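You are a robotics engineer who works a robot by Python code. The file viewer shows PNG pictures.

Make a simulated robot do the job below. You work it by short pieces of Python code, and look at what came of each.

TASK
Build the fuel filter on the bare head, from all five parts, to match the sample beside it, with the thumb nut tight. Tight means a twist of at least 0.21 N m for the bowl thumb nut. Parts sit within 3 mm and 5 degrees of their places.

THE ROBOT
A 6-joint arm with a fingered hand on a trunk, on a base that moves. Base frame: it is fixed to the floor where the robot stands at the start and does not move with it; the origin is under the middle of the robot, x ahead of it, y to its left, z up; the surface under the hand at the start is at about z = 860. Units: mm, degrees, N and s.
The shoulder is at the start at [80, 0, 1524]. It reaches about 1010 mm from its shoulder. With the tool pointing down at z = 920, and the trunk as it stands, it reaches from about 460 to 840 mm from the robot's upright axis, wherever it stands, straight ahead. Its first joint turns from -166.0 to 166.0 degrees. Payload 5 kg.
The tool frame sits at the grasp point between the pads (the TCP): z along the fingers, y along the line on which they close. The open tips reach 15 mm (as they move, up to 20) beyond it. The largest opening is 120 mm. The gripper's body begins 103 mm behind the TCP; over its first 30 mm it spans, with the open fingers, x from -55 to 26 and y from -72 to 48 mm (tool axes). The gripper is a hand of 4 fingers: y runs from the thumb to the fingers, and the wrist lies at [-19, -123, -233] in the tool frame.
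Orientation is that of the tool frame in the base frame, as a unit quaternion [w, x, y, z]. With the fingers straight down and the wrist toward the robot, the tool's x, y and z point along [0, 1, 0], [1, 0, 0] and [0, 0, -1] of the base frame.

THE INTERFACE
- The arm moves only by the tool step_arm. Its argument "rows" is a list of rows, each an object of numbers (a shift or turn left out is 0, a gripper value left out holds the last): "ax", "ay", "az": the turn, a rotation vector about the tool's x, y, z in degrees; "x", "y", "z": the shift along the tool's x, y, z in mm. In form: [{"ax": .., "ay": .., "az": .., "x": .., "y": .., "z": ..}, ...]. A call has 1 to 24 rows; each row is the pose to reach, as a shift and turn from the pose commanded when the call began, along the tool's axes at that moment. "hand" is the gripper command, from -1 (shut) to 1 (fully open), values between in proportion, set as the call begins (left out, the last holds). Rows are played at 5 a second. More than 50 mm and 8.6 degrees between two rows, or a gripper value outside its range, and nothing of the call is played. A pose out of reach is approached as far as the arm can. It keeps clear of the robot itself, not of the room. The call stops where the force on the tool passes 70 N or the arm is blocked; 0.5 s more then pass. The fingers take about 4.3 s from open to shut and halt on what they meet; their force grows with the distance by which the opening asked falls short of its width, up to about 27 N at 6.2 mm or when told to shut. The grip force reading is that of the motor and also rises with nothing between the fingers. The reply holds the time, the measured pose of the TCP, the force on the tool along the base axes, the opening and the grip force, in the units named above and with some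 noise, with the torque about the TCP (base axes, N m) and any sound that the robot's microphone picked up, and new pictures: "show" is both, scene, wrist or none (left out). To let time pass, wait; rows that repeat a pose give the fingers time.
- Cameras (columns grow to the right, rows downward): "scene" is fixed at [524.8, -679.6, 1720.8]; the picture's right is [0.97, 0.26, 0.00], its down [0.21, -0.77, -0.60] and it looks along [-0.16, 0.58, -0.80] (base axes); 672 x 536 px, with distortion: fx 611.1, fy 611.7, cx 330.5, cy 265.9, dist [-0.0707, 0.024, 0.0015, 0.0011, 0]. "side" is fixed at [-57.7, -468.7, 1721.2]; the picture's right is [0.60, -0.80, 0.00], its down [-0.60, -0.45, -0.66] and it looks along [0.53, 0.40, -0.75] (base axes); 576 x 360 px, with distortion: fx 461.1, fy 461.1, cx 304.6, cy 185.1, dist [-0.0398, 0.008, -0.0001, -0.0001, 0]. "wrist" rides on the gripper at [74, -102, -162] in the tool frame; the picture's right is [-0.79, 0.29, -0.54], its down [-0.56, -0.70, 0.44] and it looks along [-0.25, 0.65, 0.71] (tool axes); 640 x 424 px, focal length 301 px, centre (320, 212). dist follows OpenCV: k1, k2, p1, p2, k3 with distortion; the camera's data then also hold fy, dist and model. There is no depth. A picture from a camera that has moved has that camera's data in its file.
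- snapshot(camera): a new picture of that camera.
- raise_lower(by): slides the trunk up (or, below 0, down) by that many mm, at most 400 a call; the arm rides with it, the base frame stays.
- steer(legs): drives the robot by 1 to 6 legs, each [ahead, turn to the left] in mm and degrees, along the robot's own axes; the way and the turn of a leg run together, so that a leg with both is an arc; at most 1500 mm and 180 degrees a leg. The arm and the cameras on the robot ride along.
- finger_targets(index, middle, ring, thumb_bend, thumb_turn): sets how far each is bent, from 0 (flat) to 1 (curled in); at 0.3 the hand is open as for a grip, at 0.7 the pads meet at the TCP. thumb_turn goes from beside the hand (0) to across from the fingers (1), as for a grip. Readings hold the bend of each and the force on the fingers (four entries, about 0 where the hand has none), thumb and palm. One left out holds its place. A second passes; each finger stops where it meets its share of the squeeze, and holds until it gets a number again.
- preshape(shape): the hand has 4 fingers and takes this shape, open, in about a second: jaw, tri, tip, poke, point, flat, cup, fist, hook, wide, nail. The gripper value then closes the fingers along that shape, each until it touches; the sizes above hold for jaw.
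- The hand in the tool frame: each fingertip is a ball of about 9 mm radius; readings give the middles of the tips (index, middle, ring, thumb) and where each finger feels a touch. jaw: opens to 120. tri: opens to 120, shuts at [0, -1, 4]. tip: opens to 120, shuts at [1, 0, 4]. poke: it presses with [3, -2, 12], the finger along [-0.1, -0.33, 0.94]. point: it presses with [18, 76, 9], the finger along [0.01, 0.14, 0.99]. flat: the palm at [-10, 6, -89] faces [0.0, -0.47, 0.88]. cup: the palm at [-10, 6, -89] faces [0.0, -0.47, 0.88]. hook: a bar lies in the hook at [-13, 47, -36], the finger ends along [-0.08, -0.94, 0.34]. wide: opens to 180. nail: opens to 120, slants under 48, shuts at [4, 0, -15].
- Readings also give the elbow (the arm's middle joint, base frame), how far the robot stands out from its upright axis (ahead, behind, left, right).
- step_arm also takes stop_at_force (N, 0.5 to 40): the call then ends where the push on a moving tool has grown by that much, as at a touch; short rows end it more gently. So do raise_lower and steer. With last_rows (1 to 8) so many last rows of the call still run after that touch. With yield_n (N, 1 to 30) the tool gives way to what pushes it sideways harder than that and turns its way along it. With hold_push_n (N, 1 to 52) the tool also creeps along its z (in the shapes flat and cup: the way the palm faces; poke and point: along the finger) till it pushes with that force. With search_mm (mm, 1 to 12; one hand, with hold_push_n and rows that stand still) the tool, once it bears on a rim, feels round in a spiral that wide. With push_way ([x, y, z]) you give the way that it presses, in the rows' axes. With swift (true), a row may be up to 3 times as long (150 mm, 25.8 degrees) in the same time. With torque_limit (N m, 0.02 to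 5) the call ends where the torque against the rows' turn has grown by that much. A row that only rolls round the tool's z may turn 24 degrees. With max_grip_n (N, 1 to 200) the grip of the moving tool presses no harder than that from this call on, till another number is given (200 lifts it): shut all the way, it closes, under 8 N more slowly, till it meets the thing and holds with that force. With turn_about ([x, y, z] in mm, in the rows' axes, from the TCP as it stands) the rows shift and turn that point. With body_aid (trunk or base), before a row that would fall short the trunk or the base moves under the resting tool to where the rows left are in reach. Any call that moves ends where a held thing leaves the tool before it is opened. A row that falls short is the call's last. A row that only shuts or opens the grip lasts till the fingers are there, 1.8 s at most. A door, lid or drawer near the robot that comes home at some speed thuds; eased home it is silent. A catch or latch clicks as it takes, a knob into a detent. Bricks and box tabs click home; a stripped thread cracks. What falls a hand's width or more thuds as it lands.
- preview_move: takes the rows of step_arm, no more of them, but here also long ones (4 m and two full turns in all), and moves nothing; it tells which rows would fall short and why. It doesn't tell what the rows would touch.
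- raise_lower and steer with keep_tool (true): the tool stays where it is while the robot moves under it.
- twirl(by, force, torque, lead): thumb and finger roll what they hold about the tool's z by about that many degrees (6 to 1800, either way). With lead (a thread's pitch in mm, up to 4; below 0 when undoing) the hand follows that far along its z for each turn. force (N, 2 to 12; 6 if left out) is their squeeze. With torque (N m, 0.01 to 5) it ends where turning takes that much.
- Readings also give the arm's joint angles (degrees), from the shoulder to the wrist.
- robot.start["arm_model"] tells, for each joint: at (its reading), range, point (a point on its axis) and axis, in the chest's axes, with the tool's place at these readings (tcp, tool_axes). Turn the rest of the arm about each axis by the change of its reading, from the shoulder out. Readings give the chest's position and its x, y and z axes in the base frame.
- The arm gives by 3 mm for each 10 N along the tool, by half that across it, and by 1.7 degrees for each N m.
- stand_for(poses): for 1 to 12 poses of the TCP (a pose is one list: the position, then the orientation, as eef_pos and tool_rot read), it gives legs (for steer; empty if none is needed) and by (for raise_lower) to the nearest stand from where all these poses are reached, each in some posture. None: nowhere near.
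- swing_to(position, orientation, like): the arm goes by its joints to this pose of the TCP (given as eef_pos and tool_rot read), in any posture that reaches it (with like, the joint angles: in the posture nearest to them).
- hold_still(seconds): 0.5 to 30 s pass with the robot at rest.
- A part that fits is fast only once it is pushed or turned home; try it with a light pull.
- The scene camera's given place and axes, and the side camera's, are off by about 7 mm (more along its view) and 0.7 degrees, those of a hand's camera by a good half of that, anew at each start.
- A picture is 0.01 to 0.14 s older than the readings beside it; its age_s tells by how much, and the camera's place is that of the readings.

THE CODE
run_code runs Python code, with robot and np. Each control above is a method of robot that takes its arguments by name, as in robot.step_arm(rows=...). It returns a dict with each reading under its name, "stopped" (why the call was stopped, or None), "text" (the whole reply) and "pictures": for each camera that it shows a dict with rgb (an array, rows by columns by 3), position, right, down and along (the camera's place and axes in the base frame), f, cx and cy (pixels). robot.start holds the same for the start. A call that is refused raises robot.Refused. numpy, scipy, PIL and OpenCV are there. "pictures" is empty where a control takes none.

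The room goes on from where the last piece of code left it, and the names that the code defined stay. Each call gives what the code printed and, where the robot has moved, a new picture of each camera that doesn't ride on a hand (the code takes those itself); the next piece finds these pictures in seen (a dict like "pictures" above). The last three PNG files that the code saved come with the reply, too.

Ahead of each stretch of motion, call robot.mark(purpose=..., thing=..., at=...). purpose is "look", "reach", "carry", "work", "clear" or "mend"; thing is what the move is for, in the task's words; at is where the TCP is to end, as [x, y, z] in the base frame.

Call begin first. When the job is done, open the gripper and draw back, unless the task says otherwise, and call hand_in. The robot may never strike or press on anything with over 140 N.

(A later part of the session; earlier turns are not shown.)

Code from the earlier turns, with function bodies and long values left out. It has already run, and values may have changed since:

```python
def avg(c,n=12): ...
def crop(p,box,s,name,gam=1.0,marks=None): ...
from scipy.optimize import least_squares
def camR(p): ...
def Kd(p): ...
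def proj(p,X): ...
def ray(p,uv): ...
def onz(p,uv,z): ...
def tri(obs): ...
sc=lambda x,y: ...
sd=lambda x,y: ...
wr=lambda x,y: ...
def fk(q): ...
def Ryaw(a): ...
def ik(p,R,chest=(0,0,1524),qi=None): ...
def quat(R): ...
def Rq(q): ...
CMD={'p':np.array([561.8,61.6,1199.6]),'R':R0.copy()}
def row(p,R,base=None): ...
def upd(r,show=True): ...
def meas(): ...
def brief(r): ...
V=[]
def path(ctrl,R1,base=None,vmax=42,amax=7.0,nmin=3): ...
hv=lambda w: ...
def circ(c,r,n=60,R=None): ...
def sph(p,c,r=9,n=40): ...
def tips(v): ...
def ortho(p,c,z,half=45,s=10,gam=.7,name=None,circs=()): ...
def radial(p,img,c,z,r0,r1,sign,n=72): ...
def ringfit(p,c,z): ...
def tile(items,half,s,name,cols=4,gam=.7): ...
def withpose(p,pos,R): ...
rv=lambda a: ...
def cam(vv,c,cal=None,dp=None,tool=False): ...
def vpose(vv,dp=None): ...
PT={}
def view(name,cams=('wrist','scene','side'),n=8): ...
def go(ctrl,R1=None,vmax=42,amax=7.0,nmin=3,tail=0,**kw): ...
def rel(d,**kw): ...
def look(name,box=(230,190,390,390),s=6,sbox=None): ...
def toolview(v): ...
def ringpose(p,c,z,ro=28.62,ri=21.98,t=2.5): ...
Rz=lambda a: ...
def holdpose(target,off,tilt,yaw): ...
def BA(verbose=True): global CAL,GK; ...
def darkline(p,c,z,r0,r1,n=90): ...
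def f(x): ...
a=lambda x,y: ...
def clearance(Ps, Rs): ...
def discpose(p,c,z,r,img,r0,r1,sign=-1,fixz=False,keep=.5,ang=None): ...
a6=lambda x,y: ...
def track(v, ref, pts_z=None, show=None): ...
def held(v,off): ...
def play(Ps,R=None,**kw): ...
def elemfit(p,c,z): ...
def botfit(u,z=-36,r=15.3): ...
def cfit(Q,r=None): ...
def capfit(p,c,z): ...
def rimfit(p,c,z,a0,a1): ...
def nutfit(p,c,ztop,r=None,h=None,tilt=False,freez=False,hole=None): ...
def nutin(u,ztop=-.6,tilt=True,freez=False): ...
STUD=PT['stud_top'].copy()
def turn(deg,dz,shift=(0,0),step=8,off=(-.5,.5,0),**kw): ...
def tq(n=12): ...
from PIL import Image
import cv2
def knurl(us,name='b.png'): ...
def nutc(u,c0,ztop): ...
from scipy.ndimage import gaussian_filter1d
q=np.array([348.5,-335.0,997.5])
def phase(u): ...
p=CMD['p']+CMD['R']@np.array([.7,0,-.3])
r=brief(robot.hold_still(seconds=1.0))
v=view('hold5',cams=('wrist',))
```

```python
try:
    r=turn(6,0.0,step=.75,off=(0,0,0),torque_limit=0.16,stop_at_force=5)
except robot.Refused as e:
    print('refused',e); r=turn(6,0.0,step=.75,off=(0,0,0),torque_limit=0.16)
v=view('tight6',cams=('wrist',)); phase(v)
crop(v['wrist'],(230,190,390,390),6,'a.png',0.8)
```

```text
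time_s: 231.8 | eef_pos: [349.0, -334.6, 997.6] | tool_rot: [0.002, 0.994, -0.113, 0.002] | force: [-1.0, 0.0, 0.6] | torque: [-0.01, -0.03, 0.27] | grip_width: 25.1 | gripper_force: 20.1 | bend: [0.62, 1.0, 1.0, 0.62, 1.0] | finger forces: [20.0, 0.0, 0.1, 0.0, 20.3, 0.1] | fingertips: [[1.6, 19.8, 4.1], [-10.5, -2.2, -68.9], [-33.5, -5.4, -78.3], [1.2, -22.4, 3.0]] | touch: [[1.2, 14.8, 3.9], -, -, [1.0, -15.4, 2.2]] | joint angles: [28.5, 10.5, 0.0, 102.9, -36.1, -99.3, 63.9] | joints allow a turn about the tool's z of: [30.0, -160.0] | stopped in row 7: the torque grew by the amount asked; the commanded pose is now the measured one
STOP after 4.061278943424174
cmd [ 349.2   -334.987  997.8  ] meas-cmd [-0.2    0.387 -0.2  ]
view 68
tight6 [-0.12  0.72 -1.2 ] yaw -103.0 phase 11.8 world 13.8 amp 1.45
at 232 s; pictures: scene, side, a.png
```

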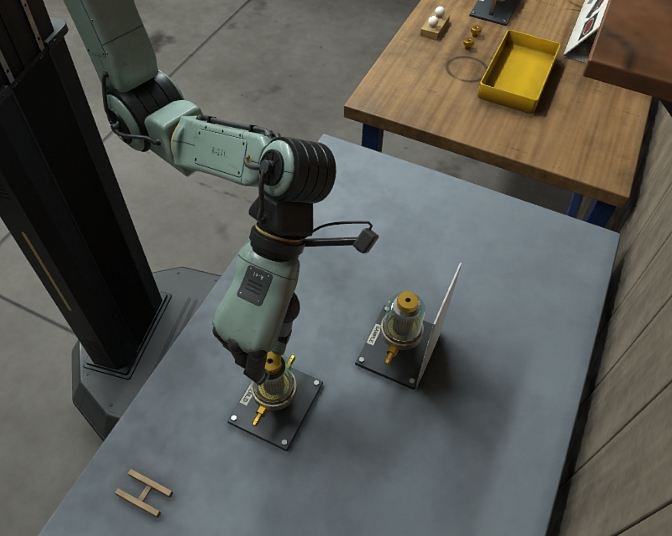

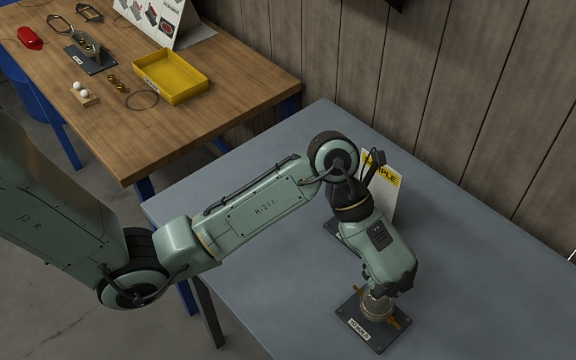

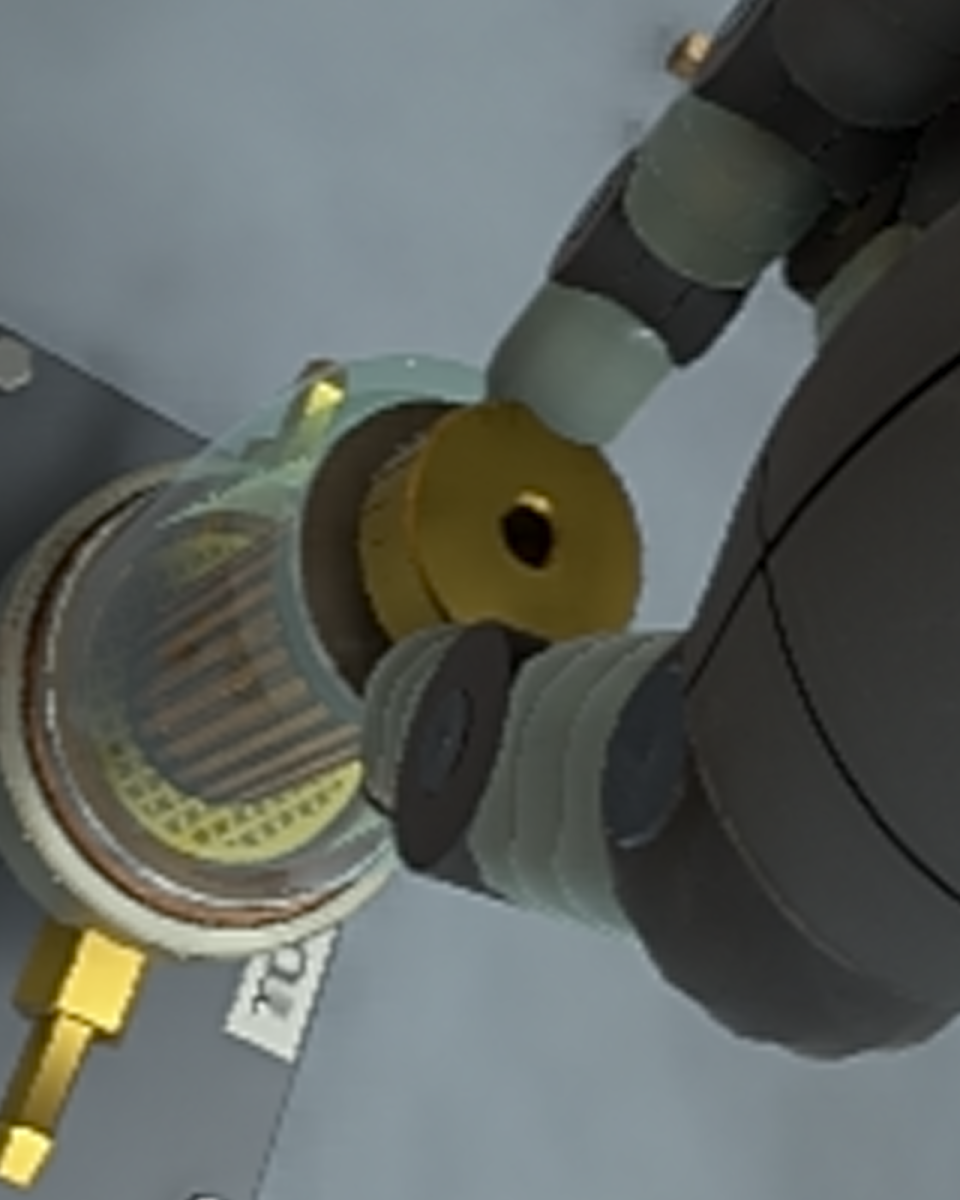

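```python
robot.mark(purpose='clear',thing='thumb nut',at=[335,-290,1140])
p=CMD['p'].copy()
Ps=[p+[0,0,0],p+[0,0,0],p+[0,0,.5],p+[0,0,8],p+[0,0,28],p+[-2,5,60],p+[-6,18,95],p+[-11,35,125],p+[-14,45,142]]
print(robot.preview_move(rows=[row(q,CMD['R']) for q in Ps])['text'])
r=play(Ps,hand=hv(55))
v=view('final')
for c,nm,h,k in(('scene','b.png',45,8),('side','c.png',36,10)):
    tiles=[]
    for X in ([349.45,-335.37,950],[507.8,-191.8,950]):
        u=proj(cam(v,c),X)[0].round(); crop(v[c],(u[0]-h,u[1]-h,u[0]+h,u[1]+h),k,nm,.7); tiles.append(np.array(Image.open(nm)))
    Image.fromarray(np.hstack(tiles)).save(nm)
u=proj(cam(v,'wrist'),[349.45,-335.37,950])[0].round(); crop(v['wrist'],(u[0]-70,u[1]-70,u[0]+70,u[1]+70),7,'a.png',.8)
```

```text
would fall short: row 8, 9 (row 8: joint 5 at its end (1 is at the shoulder); short by 20.0 mm and 0.0 degrees; no clear posture reaches the last pose from here; it does with the base -200.0 mm ahead and 0.0 to the left; it does with the tool turned by [-3.0, -15.0, 0.0] degrees about the base axes; with body_aid the robot looks for a place from which the rows are in reach)
fingertips at the last pose, as now bent (base frame): [[333.0, -309.0, 1135.0], [326.0, -285.0, 1208.0], [305.0, -277.0, 1217.0], [341.0, -268.0, 1136.0]]
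time_s: 235.1 | eef_pos: [342.3, -309.2, 1106.0] | tool_rot: [0.003, 0.993, -0.117, 0.003] | force: [0.1, -0.1, -0.5] | torque: [-0.01, 0.01, -0.02] | grip_width: 55.3 | gripper_force: 0.1 | bend: [0.51, 0.93, 0.95, 0.51, 1.0] | finger forces: [0.0, 0.0, 0.0, 0.0, 0.1, 0.0] | fingertips: [[0.7, 36.4, 5.5], [-10.9, -4.8, -54.5], [-33.2, -8.2, -66.2], [-0.4, -38.8, 3.5]] | joint angles: [25.9, 14.7, 0.0, 117.0, -40.8, -115.4, 54.1] | out of reach, approached as far as the arm can: row 8 (row 8: joint 5 at its end (1 is at the shoulder); short by 20.0 mm and 0.0 degrees) | joints allow a turn about the tool's z of: [0.0, -130.0]
cmd [ 335.2   -289.987 1139.8  ] meas-cmd [  7.1   -19.213 -33.8  ]
view 69
at 235 s; pictures: scene, side, b.png, c.png, a.png
```

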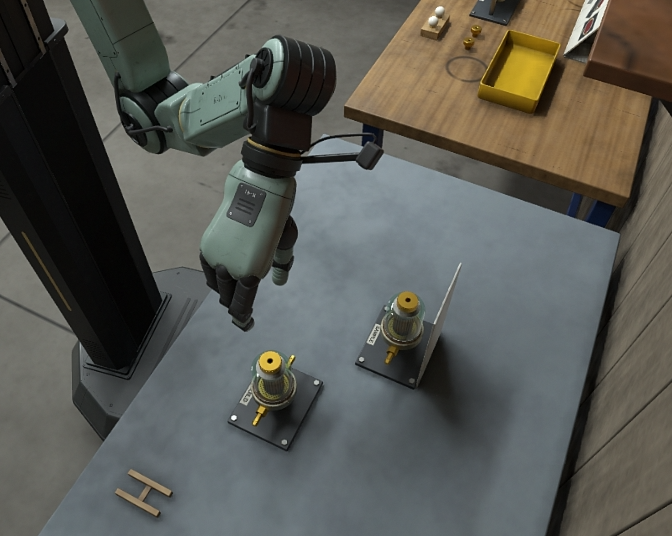

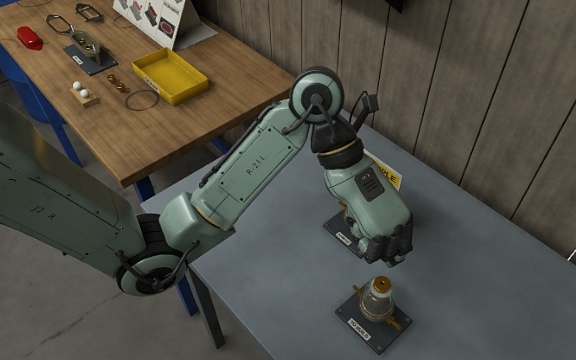

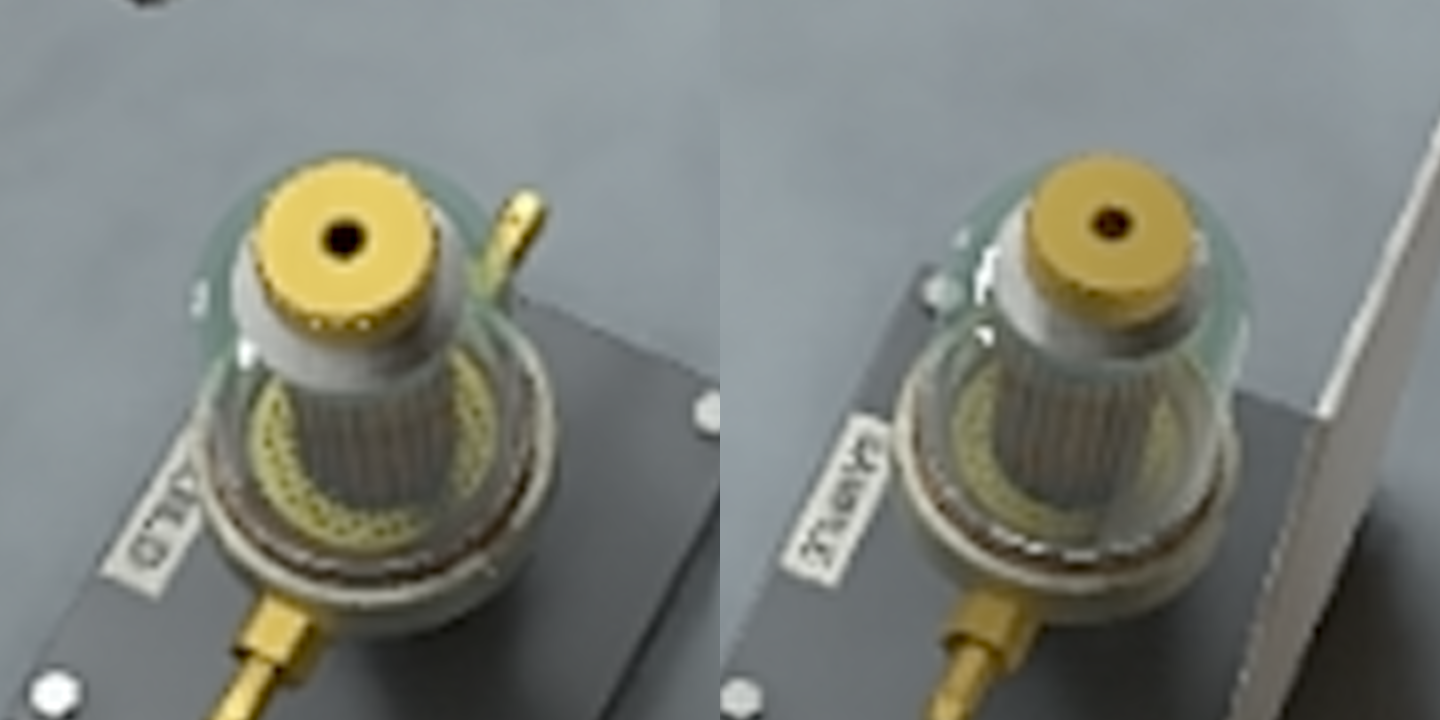

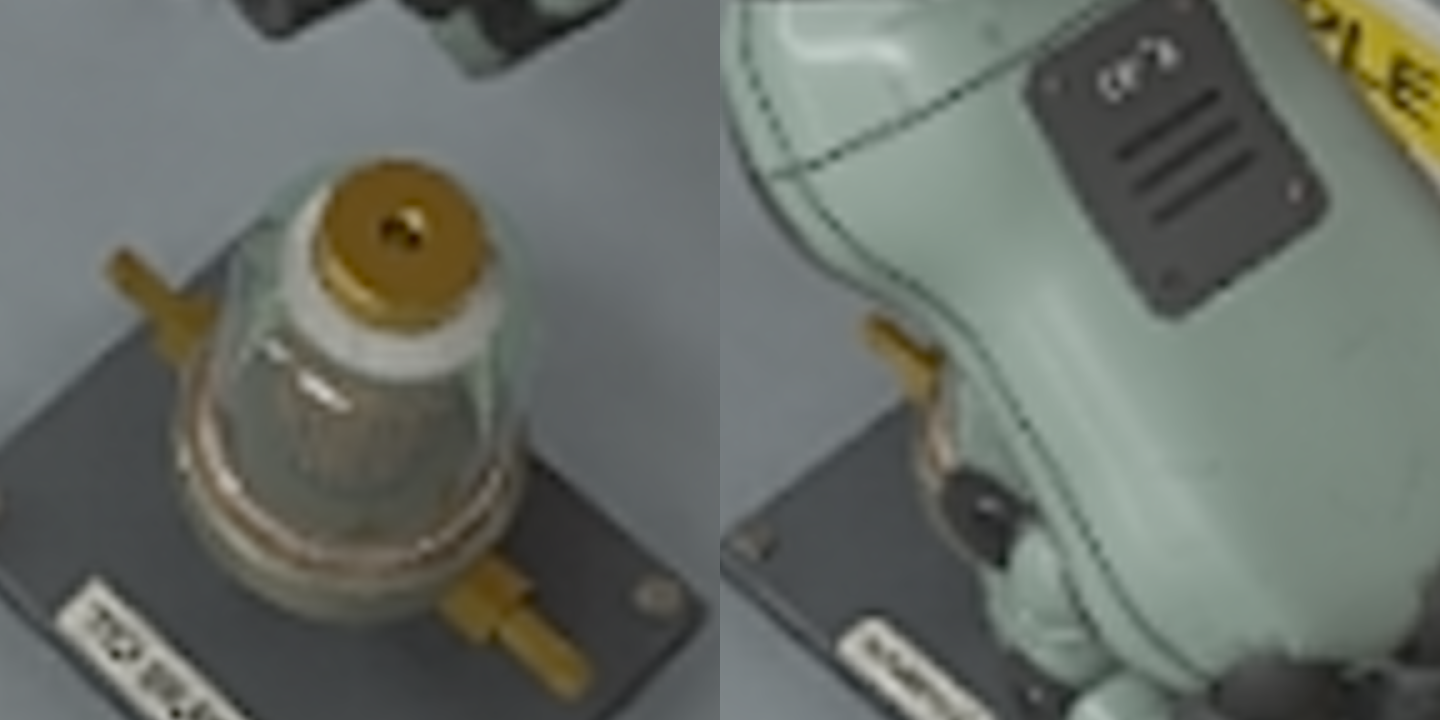

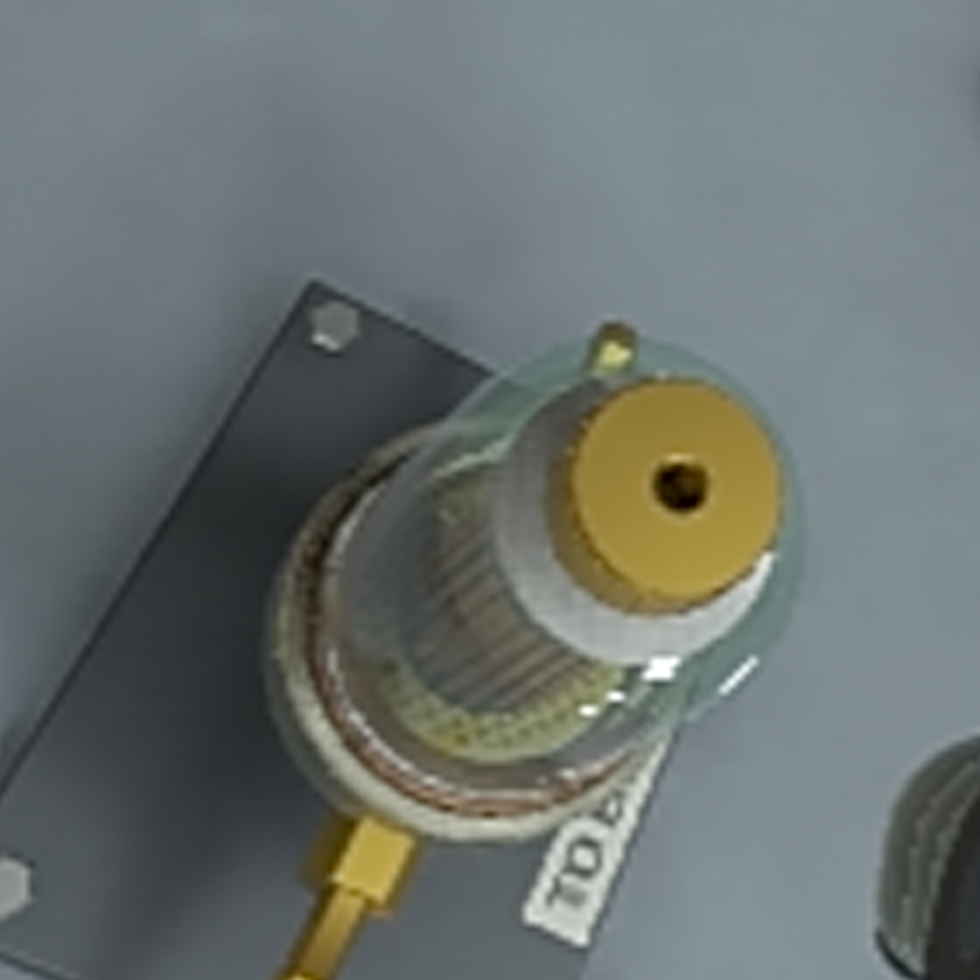

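```python
def nut3(views,c):
    ps=[];us=[]
    for u,cn in views:
        p=cam(u,cn); x,e=nutfit(p,c,998.4,r=14.94,h=9.46); ps.append(p); us.append(proj(p,[x[0],x[1],998.4])[0]); print(cn,x[:2].round(2),e)
    s=least_squares(lambda X:np.concatenate([proj(p,X)[0]-u for p,u in zip(ps,us)]),[c[0],c[1],998.]); return s.x.round(2),s.fun.round(2)
old=[u for u in V if u['name']=='wound_back'][0]
print('built',nut3([(v,'scene'),(v,'side')],STUD[:2]),'stud',STUD)
print('sample',nut3([(v,'scene'),(old,'side')],(507.8,-191.8)),PT['s_nut'])
```

```text
scene [ 350.19 -336.13] 0.29
side [ 349.13 -336.  ] 0.25
built (array([ 349.88, -335.64,  997.18]), array([-0.03,  0.05, -0.04, -0.07])) stud [ 349.455 -335.373  988.64 ]
scene [ 508.08 -192.07] 0.12
side [ 506.49 -192.46] 0.25
sample (array([ 507.99, -191.38,  996.94]), array([-0.08,  0.15, -0.12, -0.22])) [ 507.758 -191.775  998.427]
at 235 s; pictures: none, as the robot has not moved
```

Request:
hand_in()

```text
Handed in.
```

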